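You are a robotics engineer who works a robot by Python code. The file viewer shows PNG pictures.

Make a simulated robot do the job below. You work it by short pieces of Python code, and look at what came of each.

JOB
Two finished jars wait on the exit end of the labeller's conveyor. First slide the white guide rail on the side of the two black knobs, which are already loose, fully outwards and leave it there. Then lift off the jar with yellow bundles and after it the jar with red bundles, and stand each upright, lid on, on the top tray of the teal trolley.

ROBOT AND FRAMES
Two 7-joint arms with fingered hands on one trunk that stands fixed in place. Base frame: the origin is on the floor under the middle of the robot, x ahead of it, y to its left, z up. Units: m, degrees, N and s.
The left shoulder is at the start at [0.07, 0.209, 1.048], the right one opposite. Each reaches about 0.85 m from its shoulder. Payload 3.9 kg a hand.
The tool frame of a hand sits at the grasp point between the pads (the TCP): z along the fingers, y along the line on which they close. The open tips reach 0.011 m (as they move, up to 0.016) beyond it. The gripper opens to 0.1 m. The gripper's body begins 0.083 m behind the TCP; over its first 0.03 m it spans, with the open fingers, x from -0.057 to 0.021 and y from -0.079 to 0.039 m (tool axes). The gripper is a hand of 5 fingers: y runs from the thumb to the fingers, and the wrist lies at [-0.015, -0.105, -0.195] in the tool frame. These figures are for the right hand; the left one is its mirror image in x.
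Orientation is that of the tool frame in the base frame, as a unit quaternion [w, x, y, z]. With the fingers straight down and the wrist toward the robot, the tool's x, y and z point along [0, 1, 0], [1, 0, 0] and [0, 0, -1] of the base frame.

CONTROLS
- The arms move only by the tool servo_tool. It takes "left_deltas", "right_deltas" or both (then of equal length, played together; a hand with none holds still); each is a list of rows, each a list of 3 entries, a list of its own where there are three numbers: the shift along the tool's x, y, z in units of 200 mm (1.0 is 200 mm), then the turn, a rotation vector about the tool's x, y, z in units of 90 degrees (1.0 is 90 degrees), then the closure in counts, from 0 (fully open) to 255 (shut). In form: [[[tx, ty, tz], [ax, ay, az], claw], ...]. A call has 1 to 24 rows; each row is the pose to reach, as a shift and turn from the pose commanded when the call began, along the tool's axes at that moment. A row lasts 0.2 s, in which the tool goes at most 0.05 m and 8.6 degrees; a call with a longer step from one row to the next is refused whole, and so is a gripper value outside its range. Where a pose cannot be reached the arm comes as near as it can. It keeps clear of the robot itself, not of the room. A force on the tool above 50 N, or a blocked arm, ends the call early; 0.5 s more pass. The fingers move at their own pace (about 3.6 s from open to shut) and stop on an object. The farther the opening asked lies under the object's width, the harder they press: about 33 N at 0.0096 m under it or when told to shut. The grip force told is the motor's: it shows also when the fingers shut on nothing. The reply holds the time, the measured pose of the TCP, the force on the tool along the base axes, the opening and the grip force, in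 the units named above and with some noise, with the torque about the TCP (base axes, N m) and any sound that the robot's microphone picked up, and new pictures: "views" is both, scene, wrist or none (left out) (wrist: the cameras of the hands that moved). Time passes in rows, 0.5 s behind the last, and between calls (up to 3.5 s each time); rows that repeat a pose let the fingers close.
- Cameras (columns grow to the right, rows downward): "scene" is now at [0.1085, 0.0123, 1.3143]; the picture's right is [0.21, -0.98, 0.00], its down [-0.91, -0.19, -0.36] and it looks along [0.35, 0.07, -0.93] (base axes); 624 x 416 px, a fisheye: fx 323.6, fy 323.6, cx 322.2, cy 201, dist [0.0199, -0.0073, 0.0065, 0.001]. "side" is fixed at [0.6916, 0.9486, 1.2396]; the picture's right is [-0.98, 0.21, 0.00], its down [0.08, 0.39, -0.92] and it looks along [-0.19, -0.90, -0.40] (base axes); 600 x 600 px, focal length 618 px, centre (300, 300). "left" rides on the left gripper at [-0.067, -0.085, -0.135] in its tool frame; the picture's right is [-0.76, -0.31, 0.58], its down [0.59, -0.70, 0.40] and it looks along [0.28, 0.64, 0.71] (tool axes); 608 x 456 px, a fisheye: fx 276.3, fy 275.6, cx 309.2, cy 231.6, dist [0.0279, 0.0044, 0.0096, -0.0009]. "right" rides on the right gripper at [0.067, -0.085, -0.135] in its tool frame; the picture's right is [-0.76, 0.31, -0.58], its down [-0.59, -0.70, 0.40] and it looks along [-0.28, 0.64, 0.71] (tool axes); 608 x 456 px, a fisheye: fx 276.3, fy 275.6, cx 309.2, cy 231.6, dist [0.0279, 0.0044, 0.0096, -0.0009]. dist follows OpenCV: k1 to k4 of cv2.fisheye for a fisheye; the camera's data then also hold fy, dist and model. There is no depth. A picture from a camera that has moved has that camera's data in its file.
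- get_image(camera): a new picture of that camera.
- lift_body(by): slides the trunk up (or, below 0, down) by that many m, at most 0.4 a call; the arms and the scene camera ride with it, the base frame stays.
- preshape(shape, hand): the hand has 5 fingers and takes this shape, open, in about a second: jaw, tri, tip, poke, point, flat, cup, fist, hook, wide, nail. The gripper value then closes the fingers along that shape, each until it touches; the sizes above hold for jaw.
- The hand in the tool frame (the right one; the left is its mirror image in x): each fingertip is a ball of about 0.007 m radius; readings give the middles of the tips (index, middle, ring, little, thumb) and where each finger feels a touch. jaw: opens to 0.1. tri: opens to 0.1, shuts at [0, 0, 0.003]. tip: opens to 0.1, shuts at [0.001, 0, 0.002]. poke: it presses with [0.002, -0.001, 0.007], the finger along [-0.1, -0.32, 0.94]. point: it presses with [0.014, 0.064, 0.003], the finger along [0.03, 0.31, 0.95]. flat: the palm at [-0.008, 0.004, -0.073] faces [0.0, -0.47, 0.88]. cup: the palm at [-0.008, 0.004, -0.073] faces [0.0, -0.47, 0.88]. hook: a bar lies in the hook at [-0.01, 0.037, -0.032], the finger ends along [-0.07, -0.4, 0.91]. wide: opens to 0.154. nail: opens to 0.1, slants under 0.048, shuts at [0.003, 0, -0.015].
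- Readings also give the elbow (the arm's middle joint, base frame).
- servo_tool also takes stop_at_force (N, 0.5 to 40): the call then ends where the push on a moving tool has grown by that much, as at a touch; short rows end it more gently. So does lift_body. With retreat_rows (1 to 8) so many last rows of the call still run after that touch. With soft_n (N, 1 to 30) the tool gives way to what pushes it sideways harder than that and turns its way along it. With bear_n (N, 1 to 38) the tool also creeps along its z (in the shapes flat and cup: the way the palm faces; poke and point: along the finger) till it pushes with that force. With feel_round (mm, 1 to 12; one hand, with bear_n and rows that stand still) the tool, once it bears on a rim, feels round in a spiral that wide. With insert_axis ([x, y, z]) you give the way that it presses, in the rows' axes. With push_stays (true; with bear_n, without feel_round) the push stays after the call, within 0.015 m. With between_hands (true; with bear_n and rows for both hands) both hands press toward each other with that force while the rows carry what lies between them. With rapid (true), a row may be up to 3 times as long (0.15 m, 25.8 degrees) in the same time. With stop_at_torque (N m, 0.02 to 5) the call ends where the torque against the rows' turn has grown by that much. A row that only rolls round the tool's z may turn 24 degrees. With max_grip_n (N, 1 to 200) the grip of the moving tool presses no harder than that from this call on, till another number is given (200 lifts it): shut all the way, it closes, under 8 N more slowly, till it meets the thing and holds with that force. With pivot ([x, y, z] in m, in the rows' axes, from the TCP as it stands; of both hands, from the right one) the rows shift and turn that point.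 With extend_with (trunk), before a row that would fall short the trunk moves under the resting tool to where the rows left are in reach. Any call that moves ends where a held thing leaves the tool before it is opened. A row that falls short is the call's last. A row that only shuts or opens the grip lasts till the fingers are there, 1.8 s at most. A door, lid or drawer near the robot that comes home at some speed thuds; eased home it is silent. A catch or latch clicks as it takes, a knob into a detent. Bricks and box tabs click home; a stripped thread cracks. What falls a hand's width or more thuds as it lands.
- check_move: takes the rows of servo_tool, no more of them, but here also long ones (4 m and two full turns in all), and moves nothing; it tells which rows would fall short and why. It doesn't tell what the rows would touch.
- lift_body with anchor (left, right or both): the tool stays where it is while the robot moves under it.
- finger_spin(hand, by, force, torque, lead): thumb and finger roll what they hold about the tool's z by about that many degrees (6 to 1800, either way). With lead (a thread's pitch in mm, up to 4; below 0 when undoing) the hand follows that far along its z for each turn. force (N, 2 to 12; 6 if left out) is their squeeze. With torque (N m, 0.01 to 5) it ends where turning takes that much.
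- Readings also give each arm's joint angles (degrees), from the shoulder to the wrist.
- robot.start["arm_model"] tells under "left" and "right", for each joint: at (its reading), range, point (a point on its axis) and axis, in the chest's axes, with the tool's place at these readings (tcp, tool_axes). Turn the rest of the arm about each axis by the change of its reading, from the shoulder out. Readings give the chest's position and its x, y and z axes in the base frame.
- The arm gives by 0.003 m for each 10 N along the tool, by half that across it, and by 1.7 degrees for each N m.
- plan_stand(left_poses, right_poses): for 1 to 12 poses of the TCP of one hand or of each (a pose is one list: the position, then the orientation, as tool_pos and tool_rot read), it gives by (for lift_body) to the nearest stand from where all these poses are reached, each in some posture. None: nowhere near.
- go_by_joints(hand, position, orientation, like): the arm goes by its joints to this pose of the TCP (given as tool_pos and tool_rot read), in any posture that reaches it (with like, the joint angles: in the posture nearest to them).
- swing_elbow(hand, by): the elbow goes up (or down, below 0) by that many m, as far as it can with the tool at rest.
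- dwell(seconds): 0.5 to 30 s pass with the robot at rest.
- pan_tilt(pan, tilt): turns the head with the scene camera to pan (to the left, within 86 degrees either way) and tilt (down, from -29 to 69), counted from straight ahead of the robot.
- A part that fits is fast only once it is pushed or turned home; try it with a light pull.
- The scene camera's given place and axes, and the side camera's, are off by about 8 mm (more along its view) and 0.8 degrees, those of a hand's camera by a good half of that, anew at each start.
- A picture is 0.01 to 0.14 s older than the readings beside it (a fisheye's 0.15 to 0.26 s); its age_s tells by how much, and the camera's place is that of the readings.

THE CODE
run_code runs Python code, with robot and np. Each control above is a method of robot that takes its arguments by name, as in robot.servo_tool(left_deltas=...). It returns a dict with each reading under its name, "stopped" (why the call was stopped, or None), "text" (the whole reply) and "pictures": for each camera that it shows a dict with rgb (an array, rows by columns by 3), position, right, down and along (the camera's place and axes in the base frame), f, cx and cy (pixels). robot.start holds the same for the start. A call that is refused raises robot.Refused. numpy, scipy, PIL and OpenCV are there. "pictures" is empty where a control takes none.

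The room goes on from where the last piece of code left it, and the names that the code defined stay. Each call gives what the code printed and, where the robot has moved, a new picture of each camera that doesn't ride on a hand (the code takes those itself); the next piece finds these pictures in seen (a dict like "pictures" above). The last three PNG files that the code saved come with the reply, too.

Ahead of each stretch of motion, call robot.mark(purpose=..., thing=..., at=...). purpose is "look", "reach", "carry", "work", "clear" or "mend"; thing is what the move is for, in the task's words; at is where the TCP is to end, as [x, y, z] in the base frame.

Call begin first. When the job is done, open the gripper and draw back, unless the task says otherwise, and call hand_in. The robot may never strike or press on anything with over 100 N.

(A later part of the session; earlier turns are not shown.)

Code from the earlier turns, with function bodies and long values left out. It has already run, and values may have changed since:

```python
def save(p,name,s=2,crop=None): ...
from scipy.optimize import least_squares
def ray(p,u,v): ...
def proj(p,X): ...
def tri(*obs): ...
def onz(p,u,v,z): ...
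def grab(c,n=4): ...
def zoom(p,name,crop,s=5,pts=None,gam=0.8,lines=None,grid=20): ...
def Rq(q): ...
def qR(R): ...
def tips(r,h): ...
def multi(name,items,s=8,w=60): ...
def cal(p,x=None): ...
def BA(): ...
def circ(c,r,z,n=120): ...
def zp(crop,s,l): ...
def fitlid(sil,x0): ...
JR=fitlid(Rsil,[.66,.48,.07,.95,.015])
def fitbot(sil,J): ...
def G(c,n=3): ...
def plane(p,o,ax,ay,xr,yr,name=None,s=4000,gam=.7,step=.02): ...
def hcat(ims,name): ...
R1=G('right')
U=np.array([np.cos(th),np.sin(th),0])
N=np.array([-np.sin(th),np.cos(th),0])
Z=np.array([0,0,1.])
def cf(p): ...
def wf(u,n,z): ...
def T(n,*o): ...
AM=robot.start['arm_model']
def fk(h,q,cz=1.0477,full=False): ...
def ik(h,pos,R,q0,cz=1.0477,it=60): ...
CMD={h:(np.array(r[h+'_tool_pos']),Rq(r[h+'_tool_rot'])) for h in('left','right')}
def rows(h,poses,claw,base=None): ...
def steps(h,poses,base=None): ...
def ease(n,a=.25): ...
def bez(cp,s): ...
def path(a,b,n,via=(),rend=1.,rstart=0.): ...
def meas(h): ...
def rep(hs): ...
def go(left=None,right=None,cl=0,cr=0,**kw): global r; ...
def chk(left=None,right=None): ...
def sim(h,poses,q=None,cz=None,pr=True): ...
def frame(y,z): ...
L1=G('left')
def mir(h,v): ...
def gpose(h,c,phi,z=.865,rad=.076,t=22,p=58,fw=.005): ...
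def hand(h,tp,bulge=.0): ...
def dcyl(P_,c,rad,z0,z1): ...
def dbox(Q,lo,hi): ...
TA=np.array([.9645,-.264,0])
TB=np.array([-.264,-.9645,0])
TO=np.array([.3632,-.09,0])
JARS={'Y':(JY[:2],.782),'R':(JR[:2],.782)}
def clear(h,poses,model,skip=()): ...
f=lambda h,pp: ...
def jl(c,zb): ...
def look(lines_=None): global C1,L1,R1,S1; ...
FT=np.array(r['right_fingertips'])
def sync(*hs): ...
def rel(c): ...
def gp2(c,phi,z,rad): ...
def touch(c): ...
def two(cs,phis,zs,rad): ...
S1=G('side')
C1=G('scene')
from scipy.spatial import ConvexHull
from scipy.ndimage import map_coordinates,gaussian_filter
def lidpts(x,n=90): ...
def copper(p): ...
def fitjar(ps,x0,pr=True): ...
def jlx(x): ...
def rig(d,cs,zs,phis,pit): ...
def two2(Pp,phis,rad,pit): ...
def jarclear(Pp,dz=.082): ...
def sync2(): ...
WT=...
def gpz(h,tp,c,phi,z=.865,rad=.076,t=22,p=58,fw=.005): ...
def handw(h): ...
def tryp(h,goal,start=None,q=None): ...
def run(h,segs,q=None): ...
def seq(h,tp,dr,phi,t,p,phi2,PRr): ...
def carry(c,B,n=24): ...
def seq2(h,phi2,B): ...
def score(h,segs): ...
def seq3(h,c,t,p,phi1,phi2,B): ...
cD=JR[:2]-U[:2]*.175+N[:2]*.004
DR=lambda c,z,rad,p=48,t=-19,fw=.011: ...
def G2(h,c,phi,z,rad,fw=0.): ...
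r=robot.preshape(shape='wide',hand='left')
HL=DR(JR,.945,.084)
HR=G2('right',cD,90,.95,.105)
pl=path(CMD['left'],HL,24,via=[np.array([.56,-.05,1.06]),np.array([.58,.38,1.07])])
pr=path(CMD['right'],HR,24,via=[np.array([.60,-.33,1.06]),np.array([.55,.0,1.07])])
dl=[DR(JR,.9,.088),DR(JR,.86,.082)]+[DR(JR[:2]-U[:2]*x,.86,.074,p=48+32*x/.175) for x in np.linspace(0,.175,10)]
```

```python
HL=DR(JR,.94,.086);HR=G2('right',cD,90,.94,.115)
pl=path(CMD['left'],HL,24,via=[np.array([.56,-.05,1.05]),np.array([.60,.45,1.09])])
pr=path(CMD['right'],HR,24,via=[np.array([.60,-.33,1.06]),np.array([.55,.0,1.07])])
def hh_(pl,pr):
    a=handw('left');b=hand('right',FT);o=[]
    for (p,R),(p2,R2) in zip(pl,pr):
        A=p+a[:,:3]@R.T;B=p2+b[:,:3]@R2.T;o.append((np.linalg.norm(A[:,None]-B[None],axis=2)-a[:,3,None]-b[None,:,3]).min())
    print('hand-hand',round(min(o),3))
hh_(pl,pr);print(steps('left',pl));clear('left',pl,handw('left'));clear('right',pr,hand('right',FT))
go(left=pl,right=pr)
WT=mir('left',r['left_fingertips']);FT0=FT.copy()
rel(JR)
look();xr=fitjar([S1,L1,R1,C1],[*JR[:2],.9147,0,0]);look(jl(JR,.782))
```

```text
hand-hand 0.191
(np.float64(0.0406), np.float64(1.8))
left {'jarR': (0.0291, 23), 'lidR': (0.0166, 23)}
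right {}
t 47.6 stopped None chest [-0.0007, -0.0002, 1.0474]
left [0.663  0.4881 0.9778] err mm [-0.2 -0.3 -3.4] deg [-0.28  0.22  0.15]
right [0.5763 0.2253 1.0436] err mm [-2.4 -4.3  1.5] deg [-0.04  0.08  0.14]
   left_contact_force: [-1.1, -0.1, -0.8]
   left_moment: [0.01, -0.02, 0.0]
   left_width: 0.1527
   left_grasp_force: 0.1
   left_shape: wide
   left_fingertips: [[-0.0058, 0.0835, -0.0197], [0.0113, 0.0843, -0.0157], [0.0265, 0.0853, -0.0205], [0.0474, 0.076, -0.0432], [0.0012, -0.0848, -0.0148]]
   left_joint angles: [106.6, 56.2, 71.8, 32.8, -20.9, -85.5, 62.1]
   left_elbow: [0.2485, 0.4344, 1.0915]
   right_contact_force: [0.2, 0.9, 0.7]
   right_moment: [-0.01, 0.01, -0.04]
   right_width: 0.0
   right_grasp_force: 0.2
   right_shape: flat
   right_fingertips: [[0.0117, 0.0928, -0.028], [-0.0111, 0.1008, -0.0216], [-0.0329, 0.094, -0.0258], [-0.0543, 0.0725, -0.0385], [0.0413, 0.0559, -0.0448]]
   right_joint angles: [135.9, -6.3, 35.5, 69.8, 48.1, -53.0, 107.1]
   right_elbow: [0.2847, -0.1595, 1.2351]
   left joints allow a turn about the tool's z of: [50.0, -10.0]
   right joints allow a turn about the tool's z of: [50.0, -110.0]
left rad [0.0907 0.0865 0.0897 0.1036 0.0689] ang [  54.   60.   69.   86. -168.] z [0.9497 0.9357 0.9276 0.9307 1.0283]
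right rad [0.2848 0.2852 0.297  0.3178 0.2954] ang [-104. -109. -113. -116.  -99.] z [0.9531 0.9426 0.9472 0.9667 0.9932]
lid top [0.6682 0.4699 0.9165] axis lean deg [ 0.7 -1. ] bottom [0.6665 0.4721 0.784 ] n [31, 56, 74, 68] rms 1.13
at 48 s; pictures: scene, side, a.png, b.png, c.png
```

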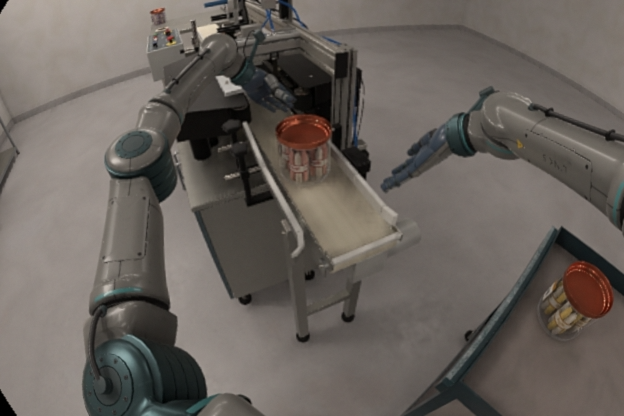

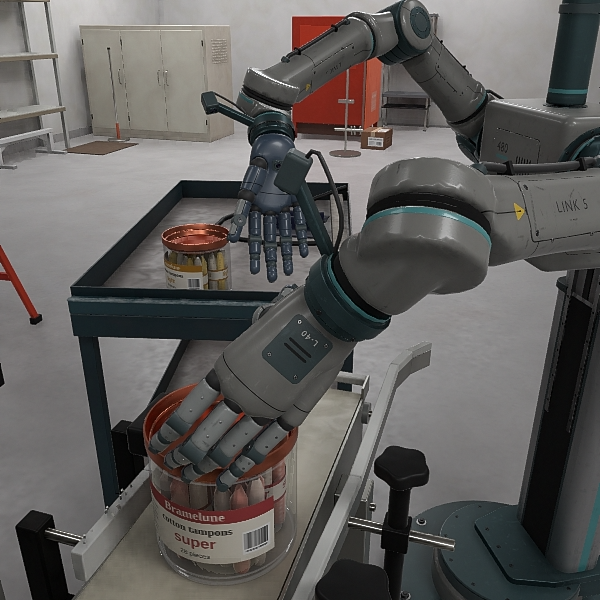

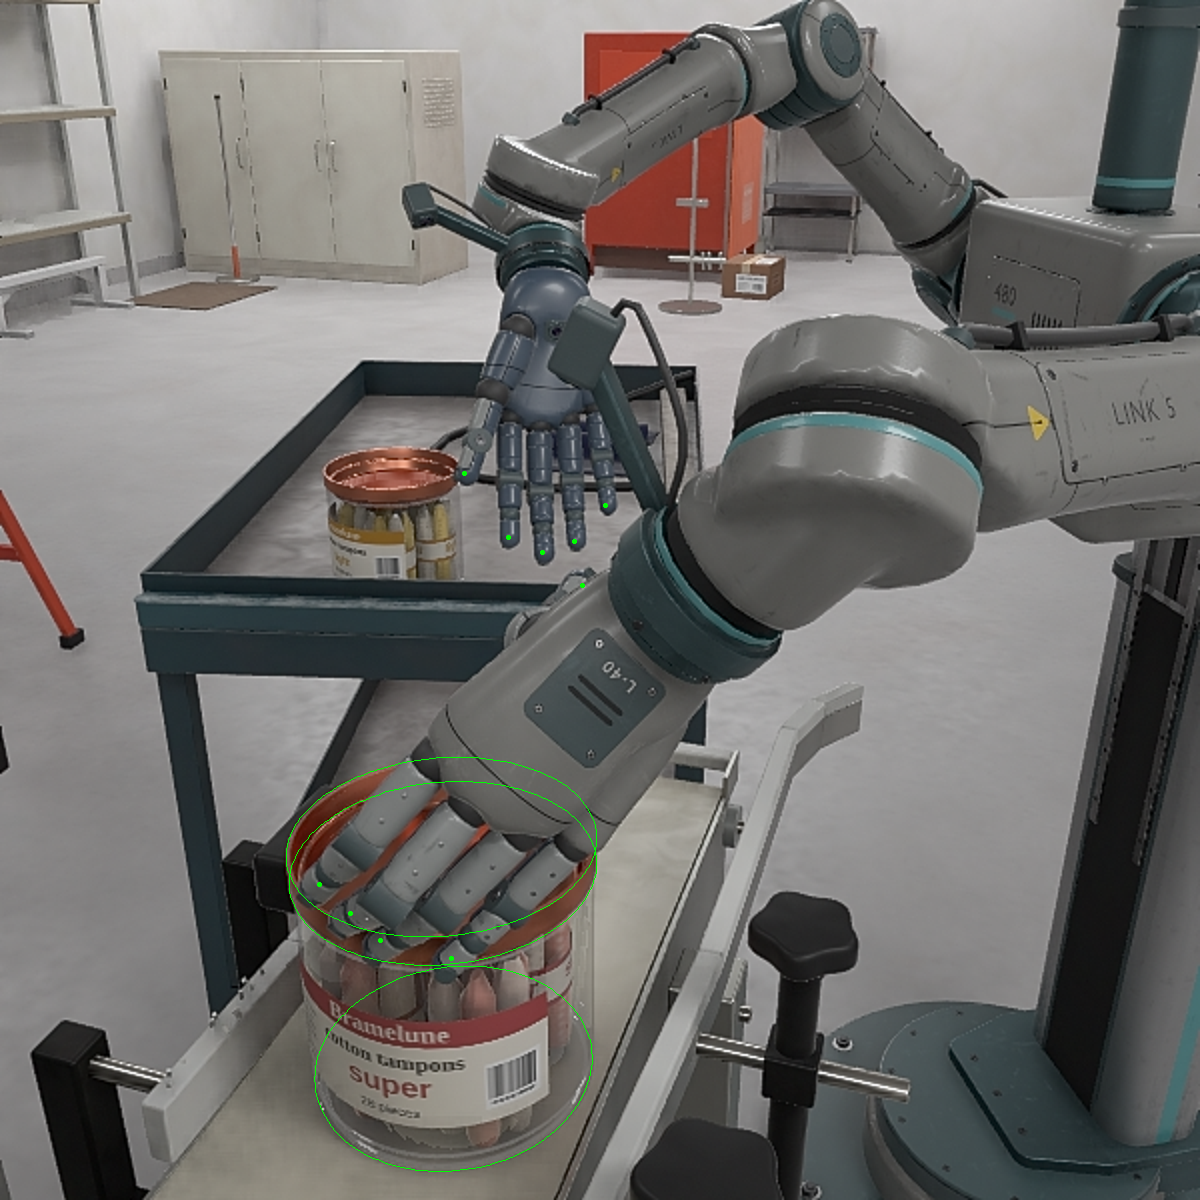

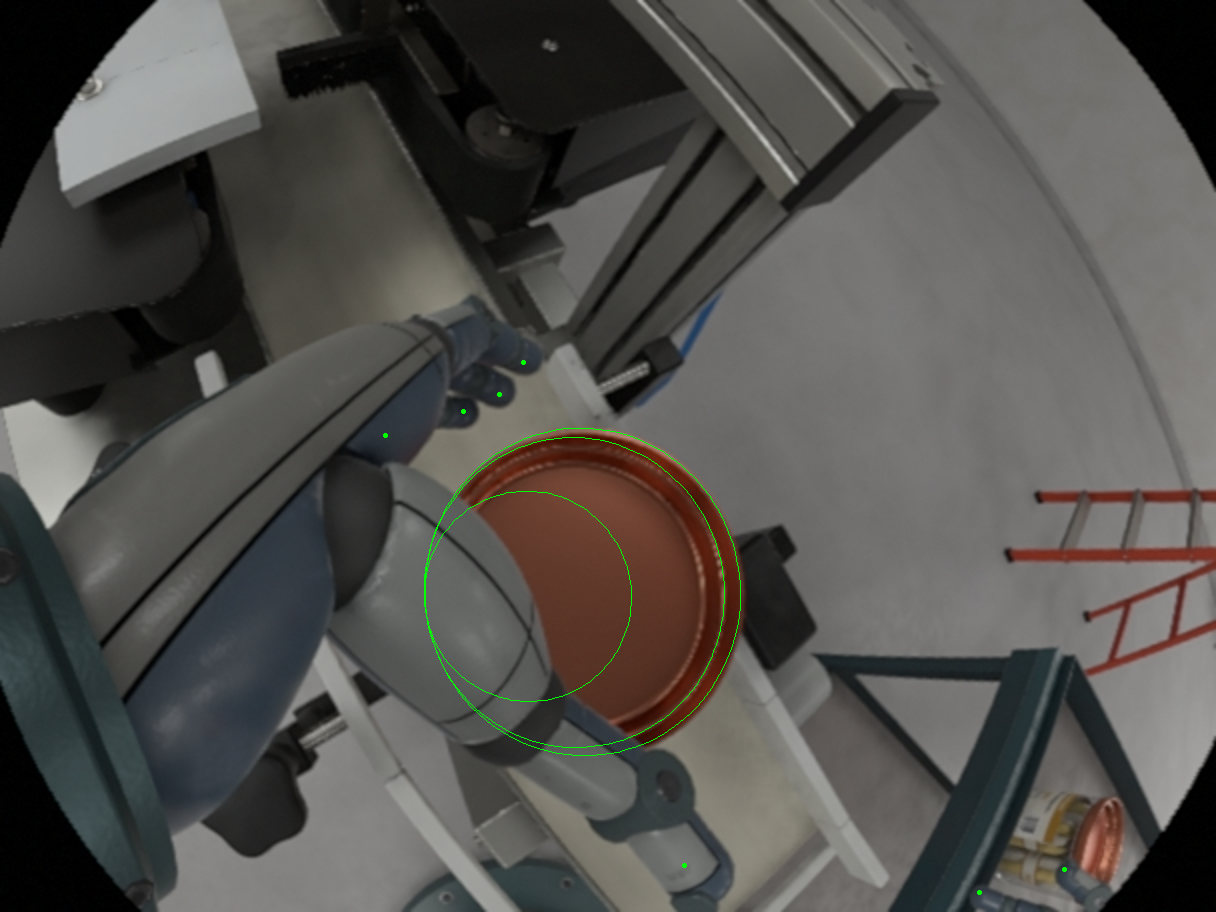

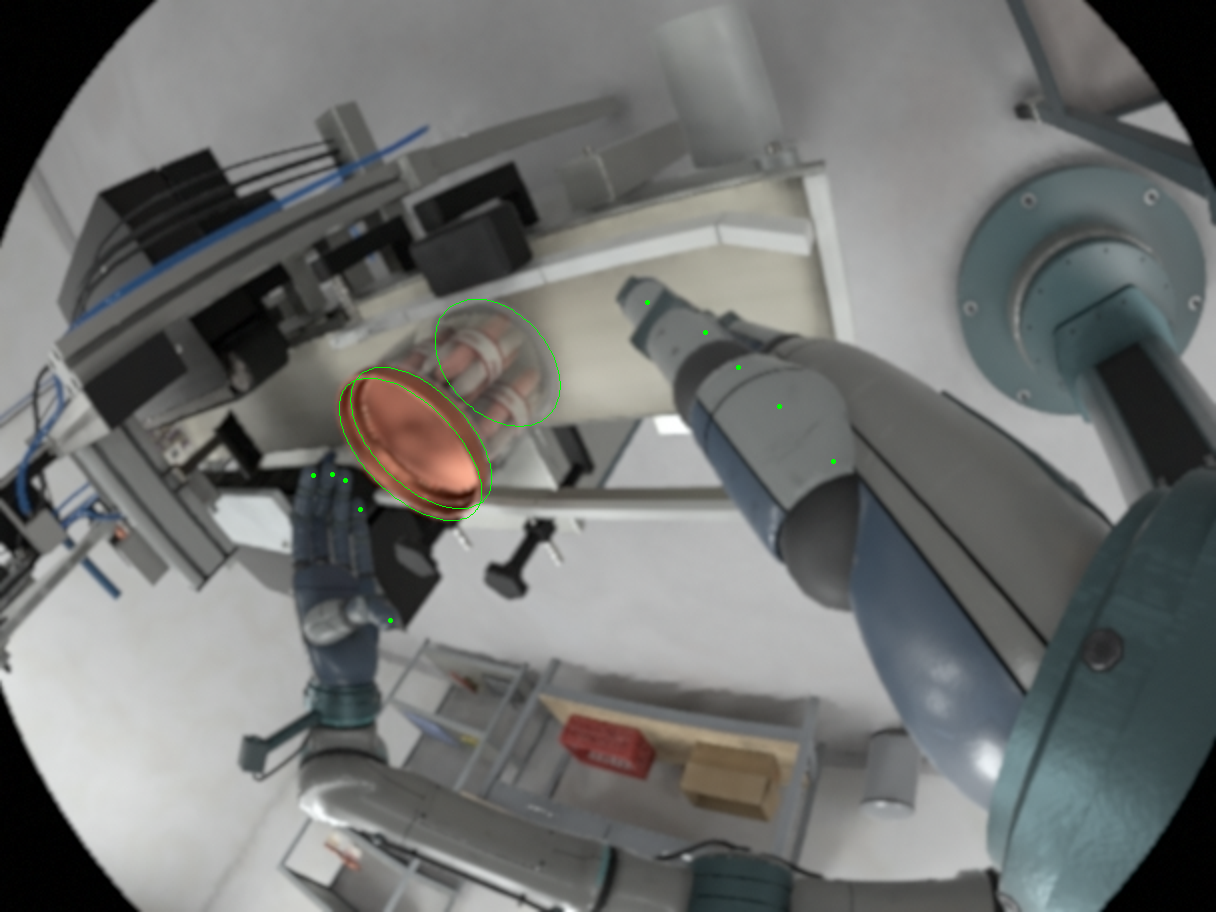

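```python
sync('left','right')
pa=path(CMD['left'],DR(JR,.858,.078,fw=.0105),6,via=[DR(JR,.87,.09)[0]])
clear('left',pa,handw('left'))
go(left=pa)
robot.mark(purpose='carry',thing='jar with red bundles',at=DR(cD,.858,.075,p=80)[0].round(4).tolist())
def dragp(x,n=0,fw=.0105): return DR(JR[:2]-U[:2]*x+N[:2]*n,.858,.0745,p=48+32*max(x,0)/.175,t=-19+10*max(x,0)/.175,fw=fw)
dl=[dragp(x) for x in(0,.005,.013,.024,.036,.048,.060,.070,.078)]
clear('left',dl,handw('left'),skip=('jarR','lidR'))
go(left=dl)
c=JR[:2]-U[:2]*.077
look();xr=fitjar([S1,L1,R1,C1],[*c,.9147,0,0]);look(jlx(xr));print(cf(xr[:3]));rel(xr);touch(xr)
```

```text
left {'jarR': (0.0027, 5), 'lidR': (0.0032, 5)}
t 49.2 stopped None chest [-0.0008, -0.0004, 1.0474]
left [0.6614 0.481  0.9019] err mm [ 2.4 -0.1  2.2] deg [-0.31  0.12  0.2 ]
   left_contact_force: [0.0, 1.0, 0.6]
   left_moment: [-0.02, 0.0, -0.02]
   left_width: 0.1527
   left_grasp_force: 0.1
   left_shape: wide
   left_fingertips: [[-0.0058, 0.0835, -0.0197], [0.0113, 0.0843, -0.0157], [0.0265, 0.0853, -0.0205], [0.0474, 0.076, -0.0432], [0.0012, -0.0848, -0.0148]]
   left_joint angles: [100.5, 61.0, 69.4, 42.0, -21.3, -73.0, 55.4]
   left_elbow: [0.2342, 0.4465, 1.064]
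   left joints allow a turn about the tool's z of: [50.0, -20.0]
left {}
t 51.5 stopped None chest [-0.0007, -0.0002, 1.0475]
left [0.6302 0.411  0.9102] err mm [1.2 0.9 1.5] deg [-0.51 -0.15  0.16]
   left_contact_force: [0.1, -0.3, 0.7]
   left_moment: [0.04, -0.03, -0.01]
   left_width: 0.1528
   left_grasp_force: 0.0
   left_shape: wide
   left_fingertips: [[-0.0058, 0.0835, -0.0197], [0.0113, 0.0843, -0.0157], [0.0265, 0.0853, -0.0205], [0.0474, 0.076, -0.0432], [0.0012, -0.0848, -0.0148]]
   left_touch: [-, [0.013, 0.0795, -0.0114], -, -, -]
   left_joint angles: [109.2, 62.2, 65.9, 57.3, -30.7, -83.7, 78.4]
   left_elbow: [0.2272, 0.4503, 1.0888]
   left joints allow a turn about the tool's z of: [80.0, -30.0]
lid top [0.6315 0.4047 0.9161] axis lean deg [ 0.3 -0.6] bottom [0.6308 0.4061 0.7836] n [38, 52, 80, 61] rms 1.28
[ 0.0847 -0.0015  0.9161]
left rad [0.0799 0.0744 0.0779 0.0942 0.0562] ang [  51.   60.   71.   89. -155.] z [0.87   0.8591 0.8541 0.8638 0.9739]
right rad [0.2121 0.2108 0.2217 0.2422 0.2254] ang [ -99. -105. -111. -115.  -92.] z [0.9533 0.9428 0.9475 0.9669 0.9933]
left 1 rad 0.0678 ang 61.0 z 0.8588
at 51 s; pictures: scene, side, a.png, b.png, c.png
```

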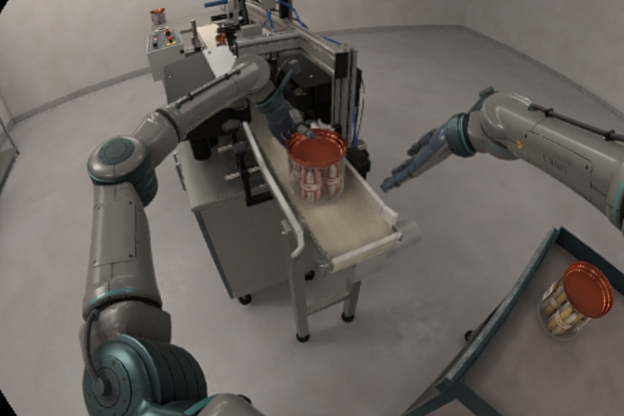

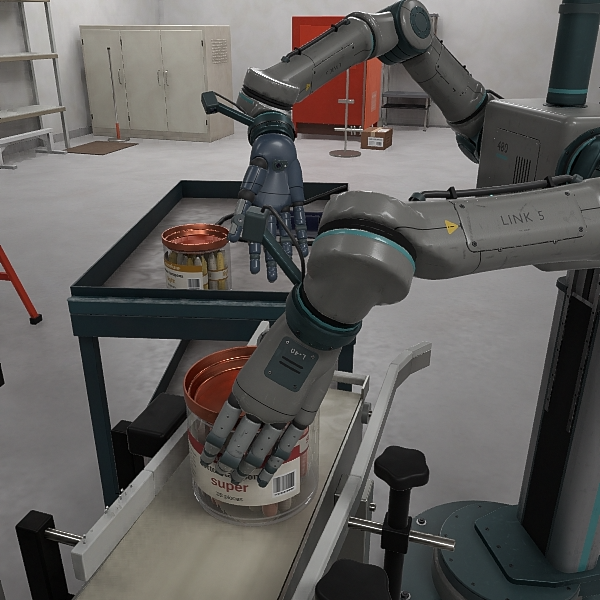

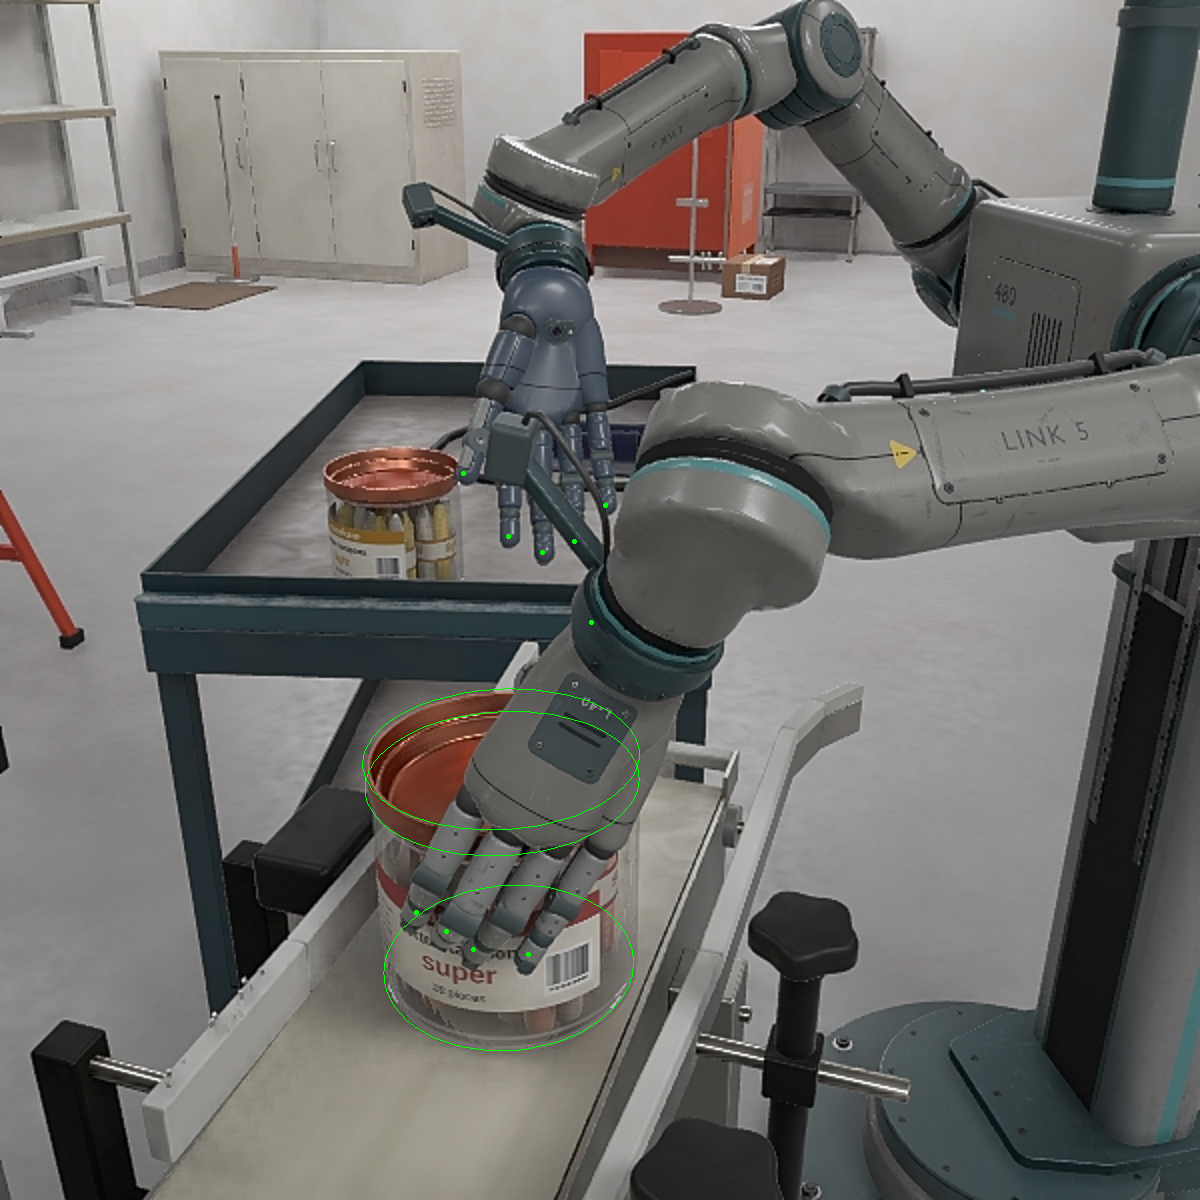

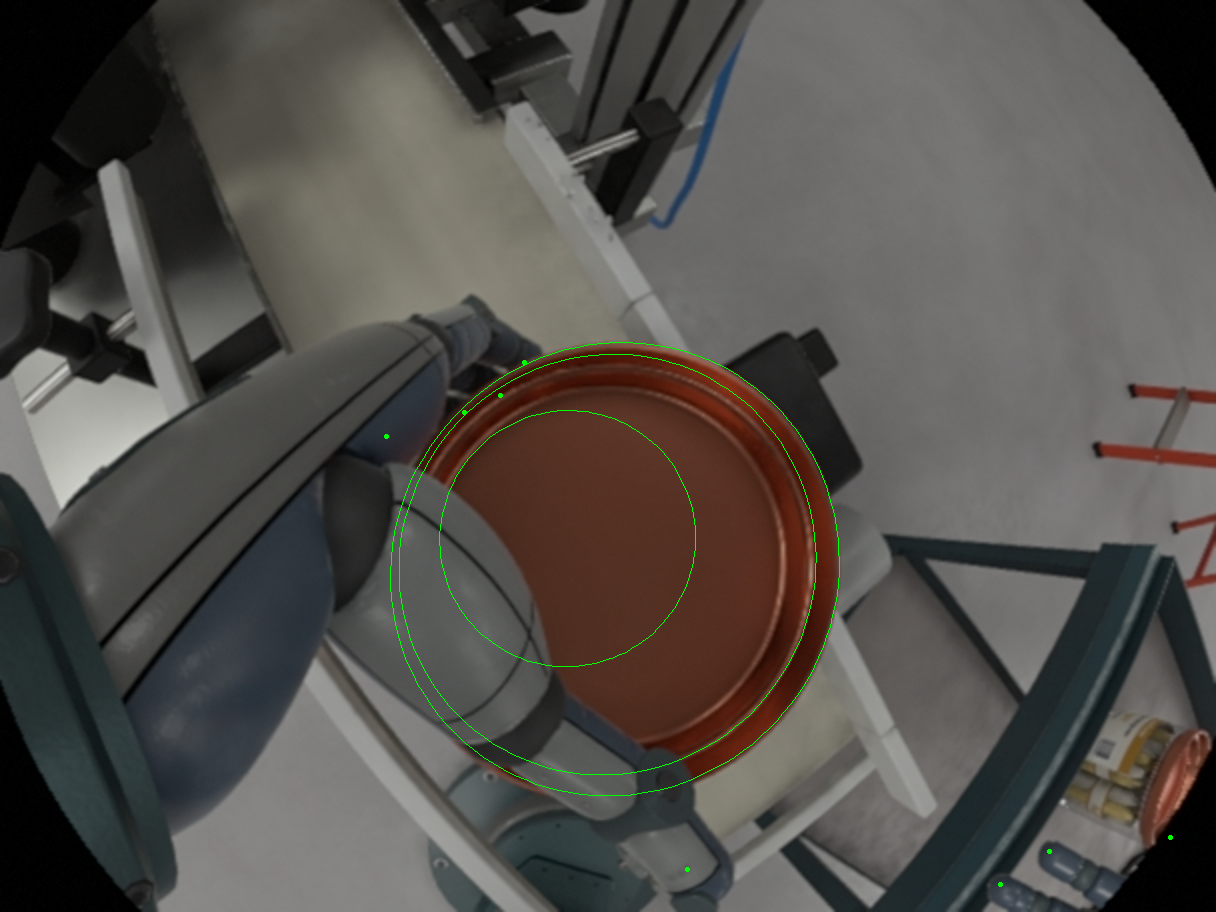

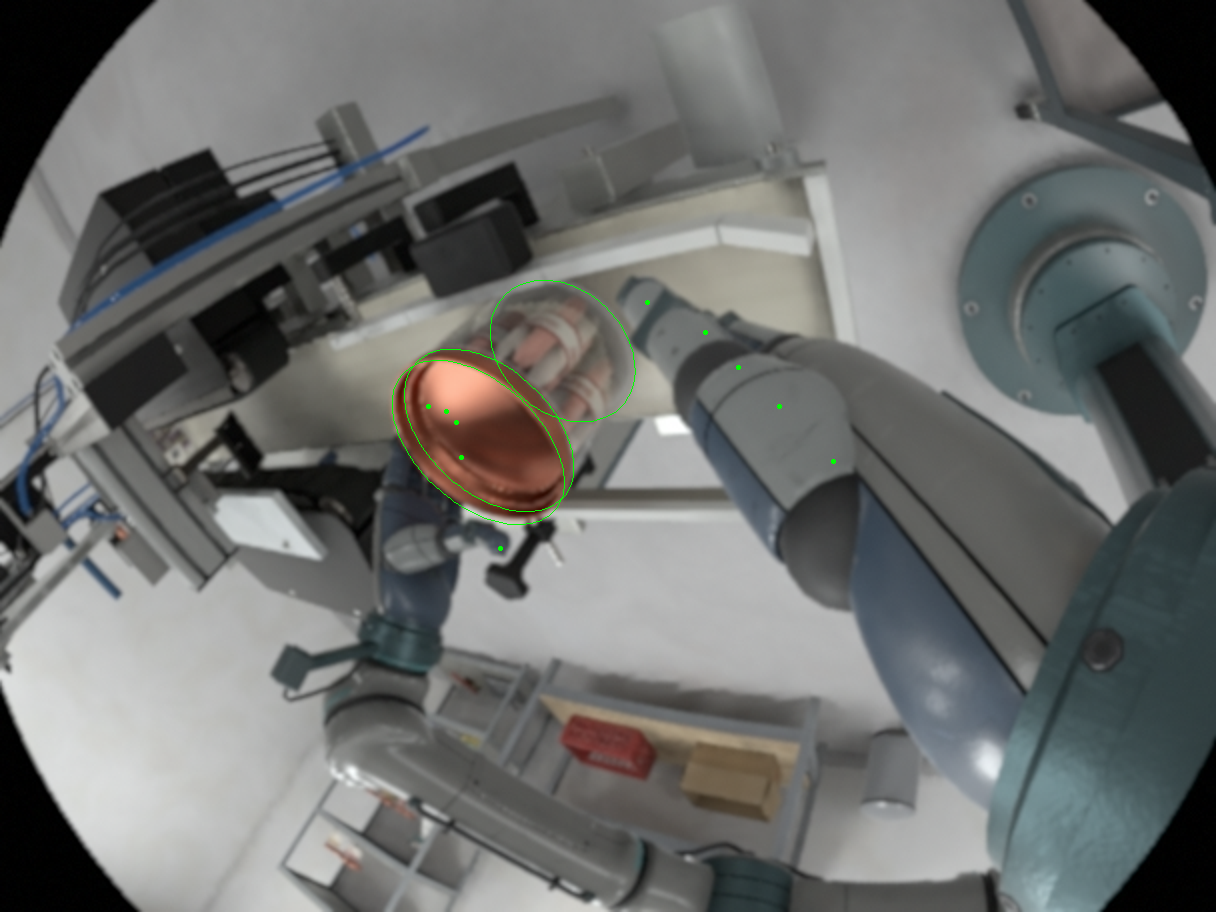

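```python
xs=.078+(.176-.078)*ease(9)
dl=[dragp(x,n=.002*(x-.078)/.098,fw=.0115) for x in xs]
hh_(dl,[CMD['right']]*9)
go(left=dl)
look();xr=fitjar([S1,L1,R1,C1],[*cD,.9147,0,0]);look(jlx(xr));print(cf(xr[:3]));rel(xr);touch(xr)
```

```text
hand-hand 0.087
t 53.8 stopped None chest [-0.0008, -0.0001, 1.0476]
left [0.5975 0.3245 0.9169] err mm [ 0.9  0.2 -0. ] deg [-0.23 -0.34  0.14]
   left_contact_force: [0.8, -0.6, 0.7]
   left_moment: [0.04, -0.03, -0.03]
   left_width: 0.1529
   left_grasp_force: 0.0
   left_shape: wide
   left_fingertips: [[-0.0058, 0.0835, -0.0197], [0.0113, 0.0843, -0.0157], [0.0265, 0.0853, -0.0205], [0.0474, 0.076, -0.0432], [0.0012, -0.0848, -0.0148]]
   left_touch: [-, [0.0132, 0.0802, -0.0121], -, -, -]
   left_joint angles: [114.4, 54.7, 61.2, 63.3, -24.1, -101.4, 101.9]
   left_elbow: [0.2472, 0.4269, 1.112]
   left joints allow a turn about the tool's z of: [120.0, -40.0]
lid top [0.5809 0.3196 0.9172] axis lean deg [-2.5  1.5] bottom [0.5867 0.3161 0.7849] n [36, 50, 70, 69] rms 1.11
[-0.0143  0.0013  0.9172]
left rad [0.082  0.0751 0.0784 0.0948 0.0285] ang [  47.   58.   70.   85. -114.] z [0.8639 0.8579 0.8573 0.8743 0.9921]
right rad [0.1252 0.1181 0.1253 0.144  0.1463] ang [ -83.  -93. -103. -111.  -73.] z [0.9532 0.9428 0.9475 0.9669 0.9933]
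left 1 rad 0.0694 ang 59.0 z 0.8587
at 54 s; pictures: scene, side, a.png, b.png, c.png
```

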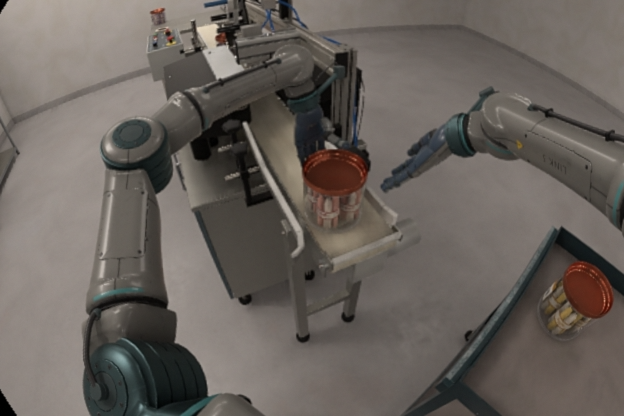

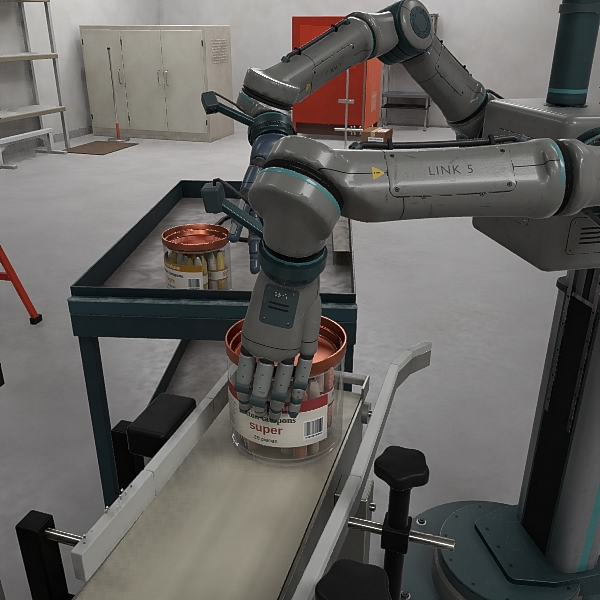

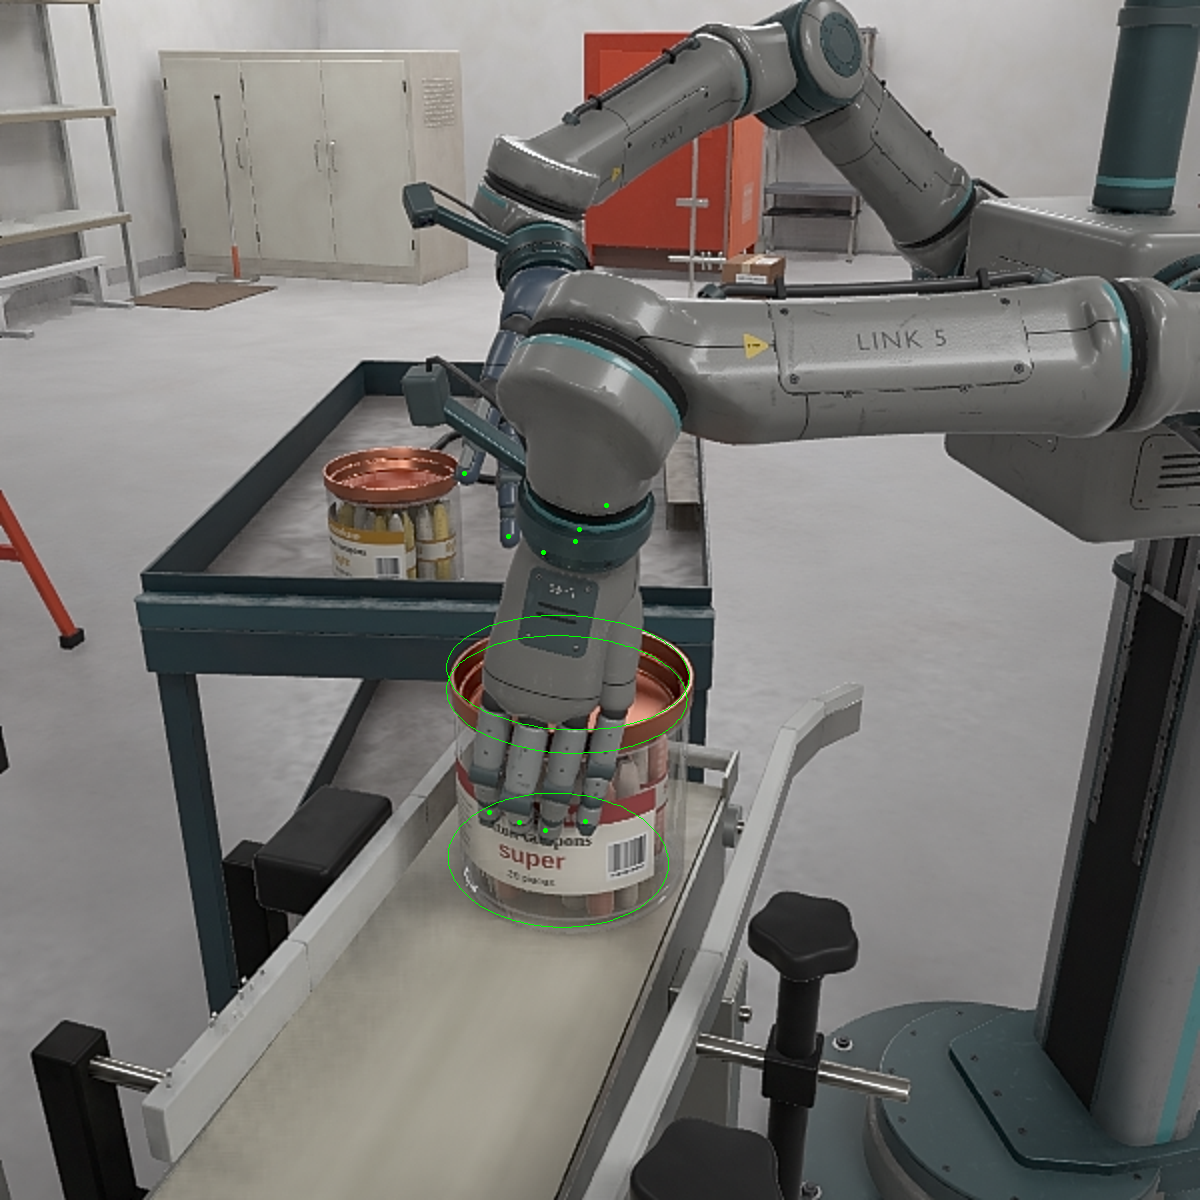

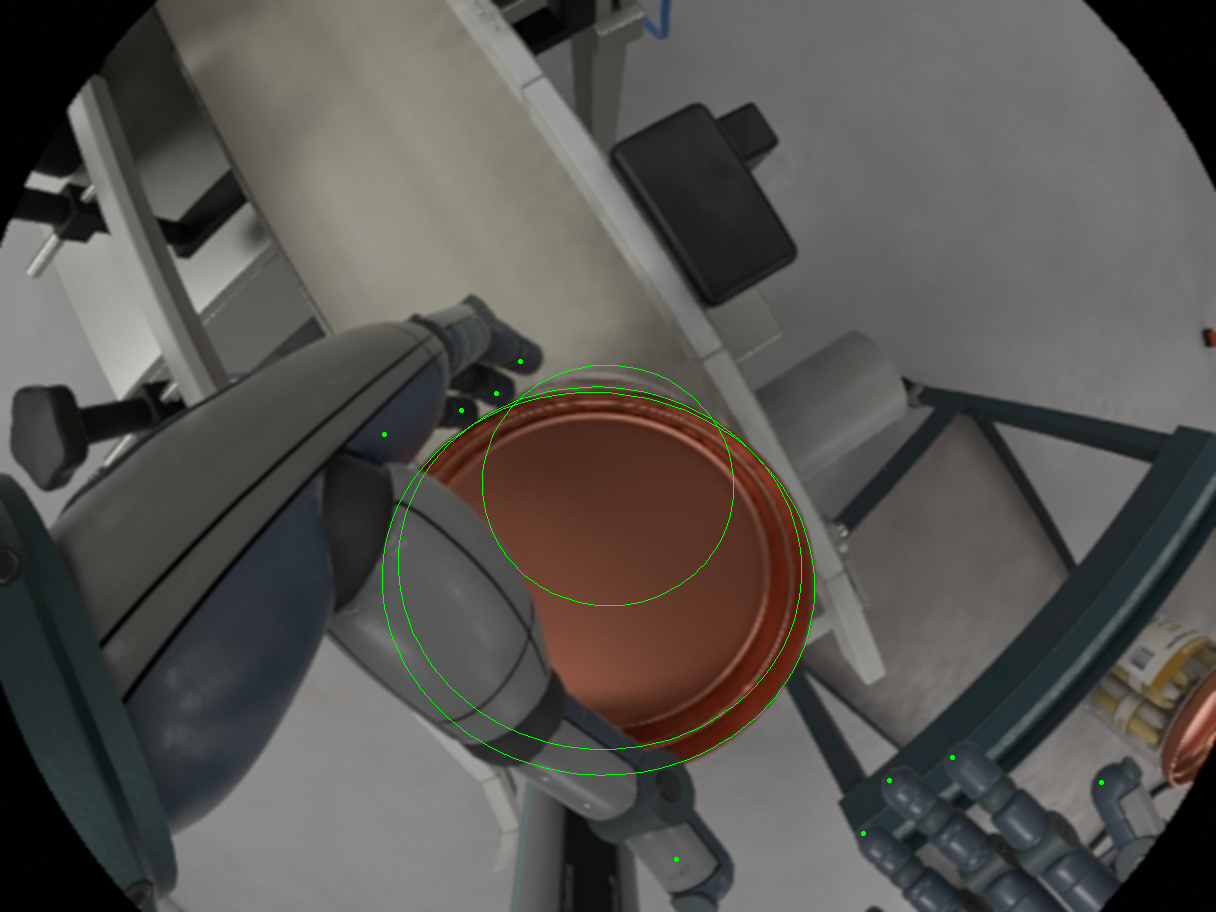

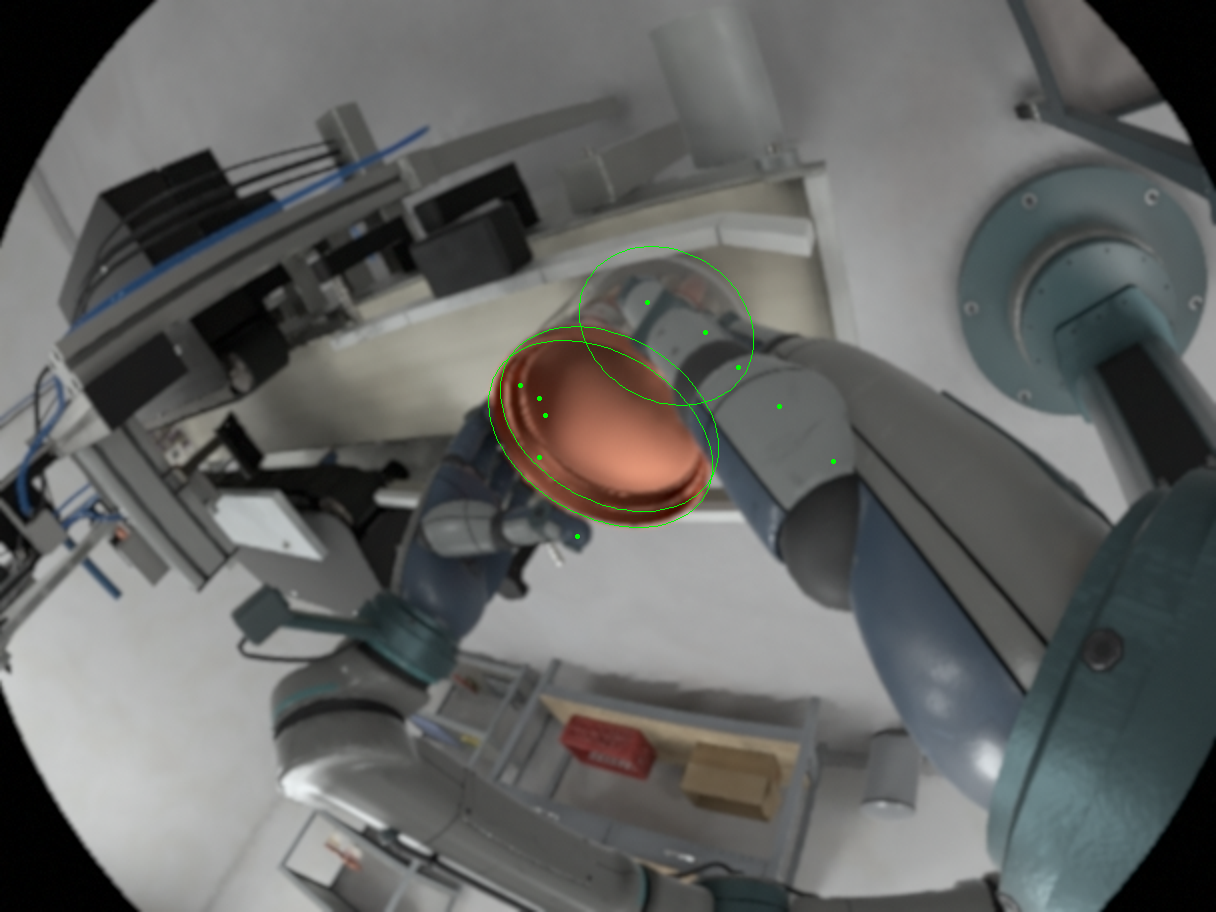

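```python
def fitup(ps,c0,z):
    x=np.array([c0[0],c0[1],z,0,0.])
    for w in(8,5):
        obs=[]
        for p in ps:
            Q=proj(p,lidpts(x));H=ConvexHull(Q);cm=copper(p);uv=[]
            for sx,e in zip(H.simplices,H.equations):
                m=Q[sx].mean(0);ts=np.arange(-w,w+.1,.5);L_=m+ts[:,None]*e[:2]
                if L_.min()<1 or L_[:,0].max()>cm.shape[1]-2 or L_[:,1].max()>cm.shape[0]-2:continue
                v=map_coordinates(cm,[L_[:,1],L_[:,0]],order=1)
                if v[-1]>.06 or v[0]<.16:continue
                k=np.where(v>.125)[0][-1];f_=(v[k]-.125)/(v[k]-v[k+1]);uv.append(L_[k]+f_*(L_[k+1]-L_[k]))
            if len(uv)>8:obs.append((p,np.array(uv)))
        def res(d):
            y=x.copy();y[:2]+=d-1
            return np.concatenate([(uv@E[:,:2].T+E[:,2]).max(1) for p,uv in obs for E in[ConvexHull(proj(p,lidpts(y))).equations]])
        s=least_squares(res,np.ones(2),loss='soft_l1',diff_step=1e-4);x[:2]+=s.x-1
    print('upright',x[:2].round(4),cf(x[:3]),np.sqrt(np.mean(s.fun**2)).round(2));return x[:2]
for p in(S1,L1,R1,C1):fitup([p],xr,.9152)
cR=fitup([S1,L1,R1,C1],xr,.9152);JARS['R']=(cR,.782)
sync('left','right')
s=ease(9);c0=JR[:2]-U[:2]*.176+N[:2]*.002
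pl=[gpz('left',WT,c0+(cR-c0)*x,68+22*x,z=.858+.007*x,rad=.0745+.0045*x+.008*np.sin(np.pi*min(x,1))**.6,t=-9+24*x,p=80,fw=.0115*(1-x)+.001*x) for x in s]
pr=path(CMD['right'],G2('right',cR,90,.865,.079,.001),9,via=[G2('right',cR,90,.89,.086)[0]])
print(steps('left',pl),steps('right',pr));clear('left',pl,handw('left'));clear('right',pr,hand('right',FT));hh_(pl,pr)
PR=TO+TA*.165+TB*.16
def two3(Pp,phis,rad):
    return {h:[G2(h,x,ph,x[2],rd,.001) for x,ph,rd in zip(Pp,np.broadcast_to(phis,len(Pp)),np.broadcast_to(rad,len(Pp)))] for h in('left','right')}
s,Pp=carry(cR,[PR[0],PR[1],.80]);d=two3(np.r_[[[*cR,.865],[*cR,.9],[*cR,.965]],Pp[1::2]],np.r_[90,90,90,90-4*s[1::2]],.06)
chk(left=pl+d['left'],right=pr+d['right'])
print(run('left',[pl,d['left']]));print(run('right',[pr,d['right']]))
```

```text
upright [0.5792 0.3204] [-0.0144  0.0032  0.9152] 0.72
upright [0.5819 0.3179] [-1.530e-02 -4.000e-04  9.152e-01] 1.36
upright [0.5818 0.3225] [-0.0113  0.0019  0.9152] 1.28
upright [0.5819 0.3209] [-0.0127  0.001   0.9152] 0.64
upright [0.5813 0.3192] [-1.440e-02  8.000e-04  9.152e-01] 1.48
(np.float64(0.009), np.float64(4.25)) (np.float64(0.0124), np.float64(0.0))
left {'rail': (0.0264, 8), 'jarR': (0.0009, 0), 'lidR': (0.0114, 0)}
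right {'far': (0.029, 8), 'fartip': (0.0246, 8), 'jarR': (0.003, 8), 'lidR': (0.0134, 5)}
hand-hand 0.091
every row is in reach
left fingertips at the last pose, as now bent (base frame): [[0.503, -0.226, 0.807], [0.486, -0.228, 0.802], [0.471, -0.223, 0.799], [0.45, -0.201, 0.809], [0.464, -0.267, 0.965]]
right fingertips at the last pose, as now bent (base frame): [[0.498, -0.353, 0.809], [0.477, -0.346, 0.799], [0.454, -0.348, 0.805], [0.43, -0.358, 0.823], [0.522, -0.371, 0.849]]
[j6 -106..-101 dq 3 mg j4:54 e0.000] [j6 -114..-28 dq 10 mg j7:17 e0.000]
[j6 -53..-45 dq 1 mg j2:10 e0.000] [j6 -86..-45 dq 10 mg j1:5 e0.000]
at 54 s; pictures: scene, side
```

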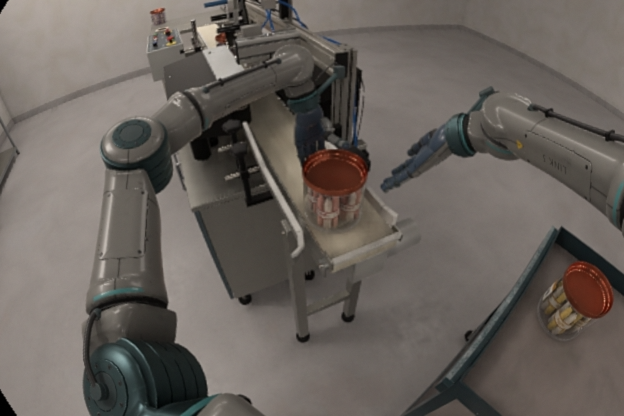

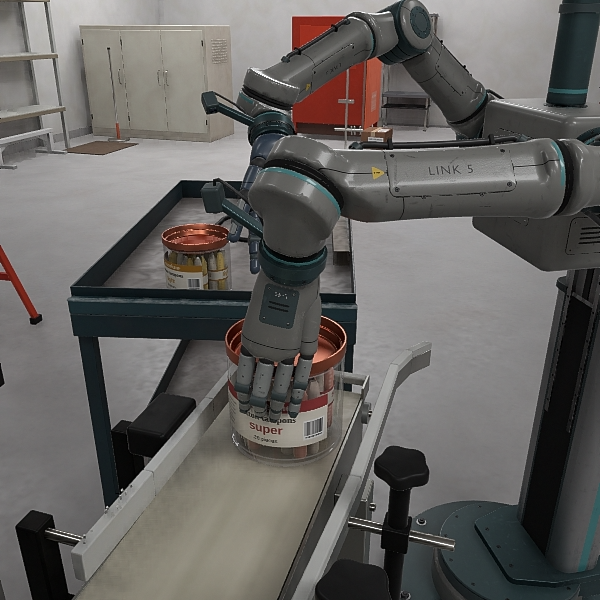

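```python
robot.mark(purpose='reach',thing='jar with red bundles',at=pl[-1][0].round(4).tolist())
go(left=pl,right=pr)
look(jl(cR,.782))
for p in(S1,L1,R1,C1):fitup([p],cR,.9152)
cR2=fitup([S1,L1,R1,C1],cR,.9152);rel(cR2);touch(cR2)
```

```text
t 56.0 stopped None chest [-0.001, -0.0003, 1.0476]
left [0.5803 0.3644 0.9437] err mm [ 0.5  0.6 -0.6] deg [ 0.1  -0.12 -0.01]
right [0.58   0.2656 0.9654] err mm [-1.8  1.3 -1.7] deg [-0.04  0.    0.22]
   left_contact_force: [0.4, 0.1, -0.7]
   left_moment: [-0.03, 0.0, -0.01]
   left_width: 0.1523
   left_grasp_force: 0.0
   left_shape: wide
   left_fingertips: [[-0.0058, 0.0835, -0.0197], [0.0113, 0.0843, -0.0157], [0.0265, 0.0853, -0.0205], [0.0474, 0.076, -0.0432], [0.0012, -0.0848, -0.0148]]
   left_joint angles: [113.1, 65.1, 61.2, 60.4, -4.9, -103.4, 109.0]
   left_elbow: [0.2091, 0.4585, 1.0892]
   right_contact_force: [-0.1, 0.3, -0.7]
   right_moment: [0.0, 0.02, 0.0]
   right_width: 0.0
   right_grasp_force: 0.1
   right_shape: flat
   right_fingertips: [[0.0117, 0.0928, -0.028], [-0.0111, 0.1008, -0.0216], [-0.0329, 0.094, -0.0258], [-0.0543, 0.0725, -0.0385], [0.0413, 0.0559, -0.0448]]
   right_joint angles: [125.5, -12.4, 35.6, 64.5, 47.5, -45.7, 100.8]
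   right_elbow: [0.3109, -0.1295, 1.1895]
   left joints allow a turn about the tool's z of: [150.0, -30.0]
   right joints allow a turn about the tool's z of: [40.0, -100.0]
upright [0.5788 0.3208] [-0.0142  0.0037  0.9152] 0.59
upright [0.5813 0.3193] [-1.430e-02  9.000e-04  9.152e-01] 1.41
upright [0.5809 0.3225] [-0.0117  0.0027  0.9152] 1.27
upright [0.5809 0.3195] [-0.0143  0.0012  0.9152] 0.73
upright [0.5806 0.3203] [-0.0138  0.0019  0.9152] 1.31
left rad [0.0845 0.0786 0.0845 0.1095 0.0425] ang [ 77.  88.  99. 109. 113.] z [0.8691 0.8645 0.8619 0.8722 1.0281]
right rad [0.087  0.0784 0.0858 0.1059 0.1106] ang [ -76.  -91. -106. -116.  -65.] z [0.8749 0.8644 0.869  0.8884 0.915 ]
at 56 s; pictures: scene, side, a.png, b.png, c.png
```

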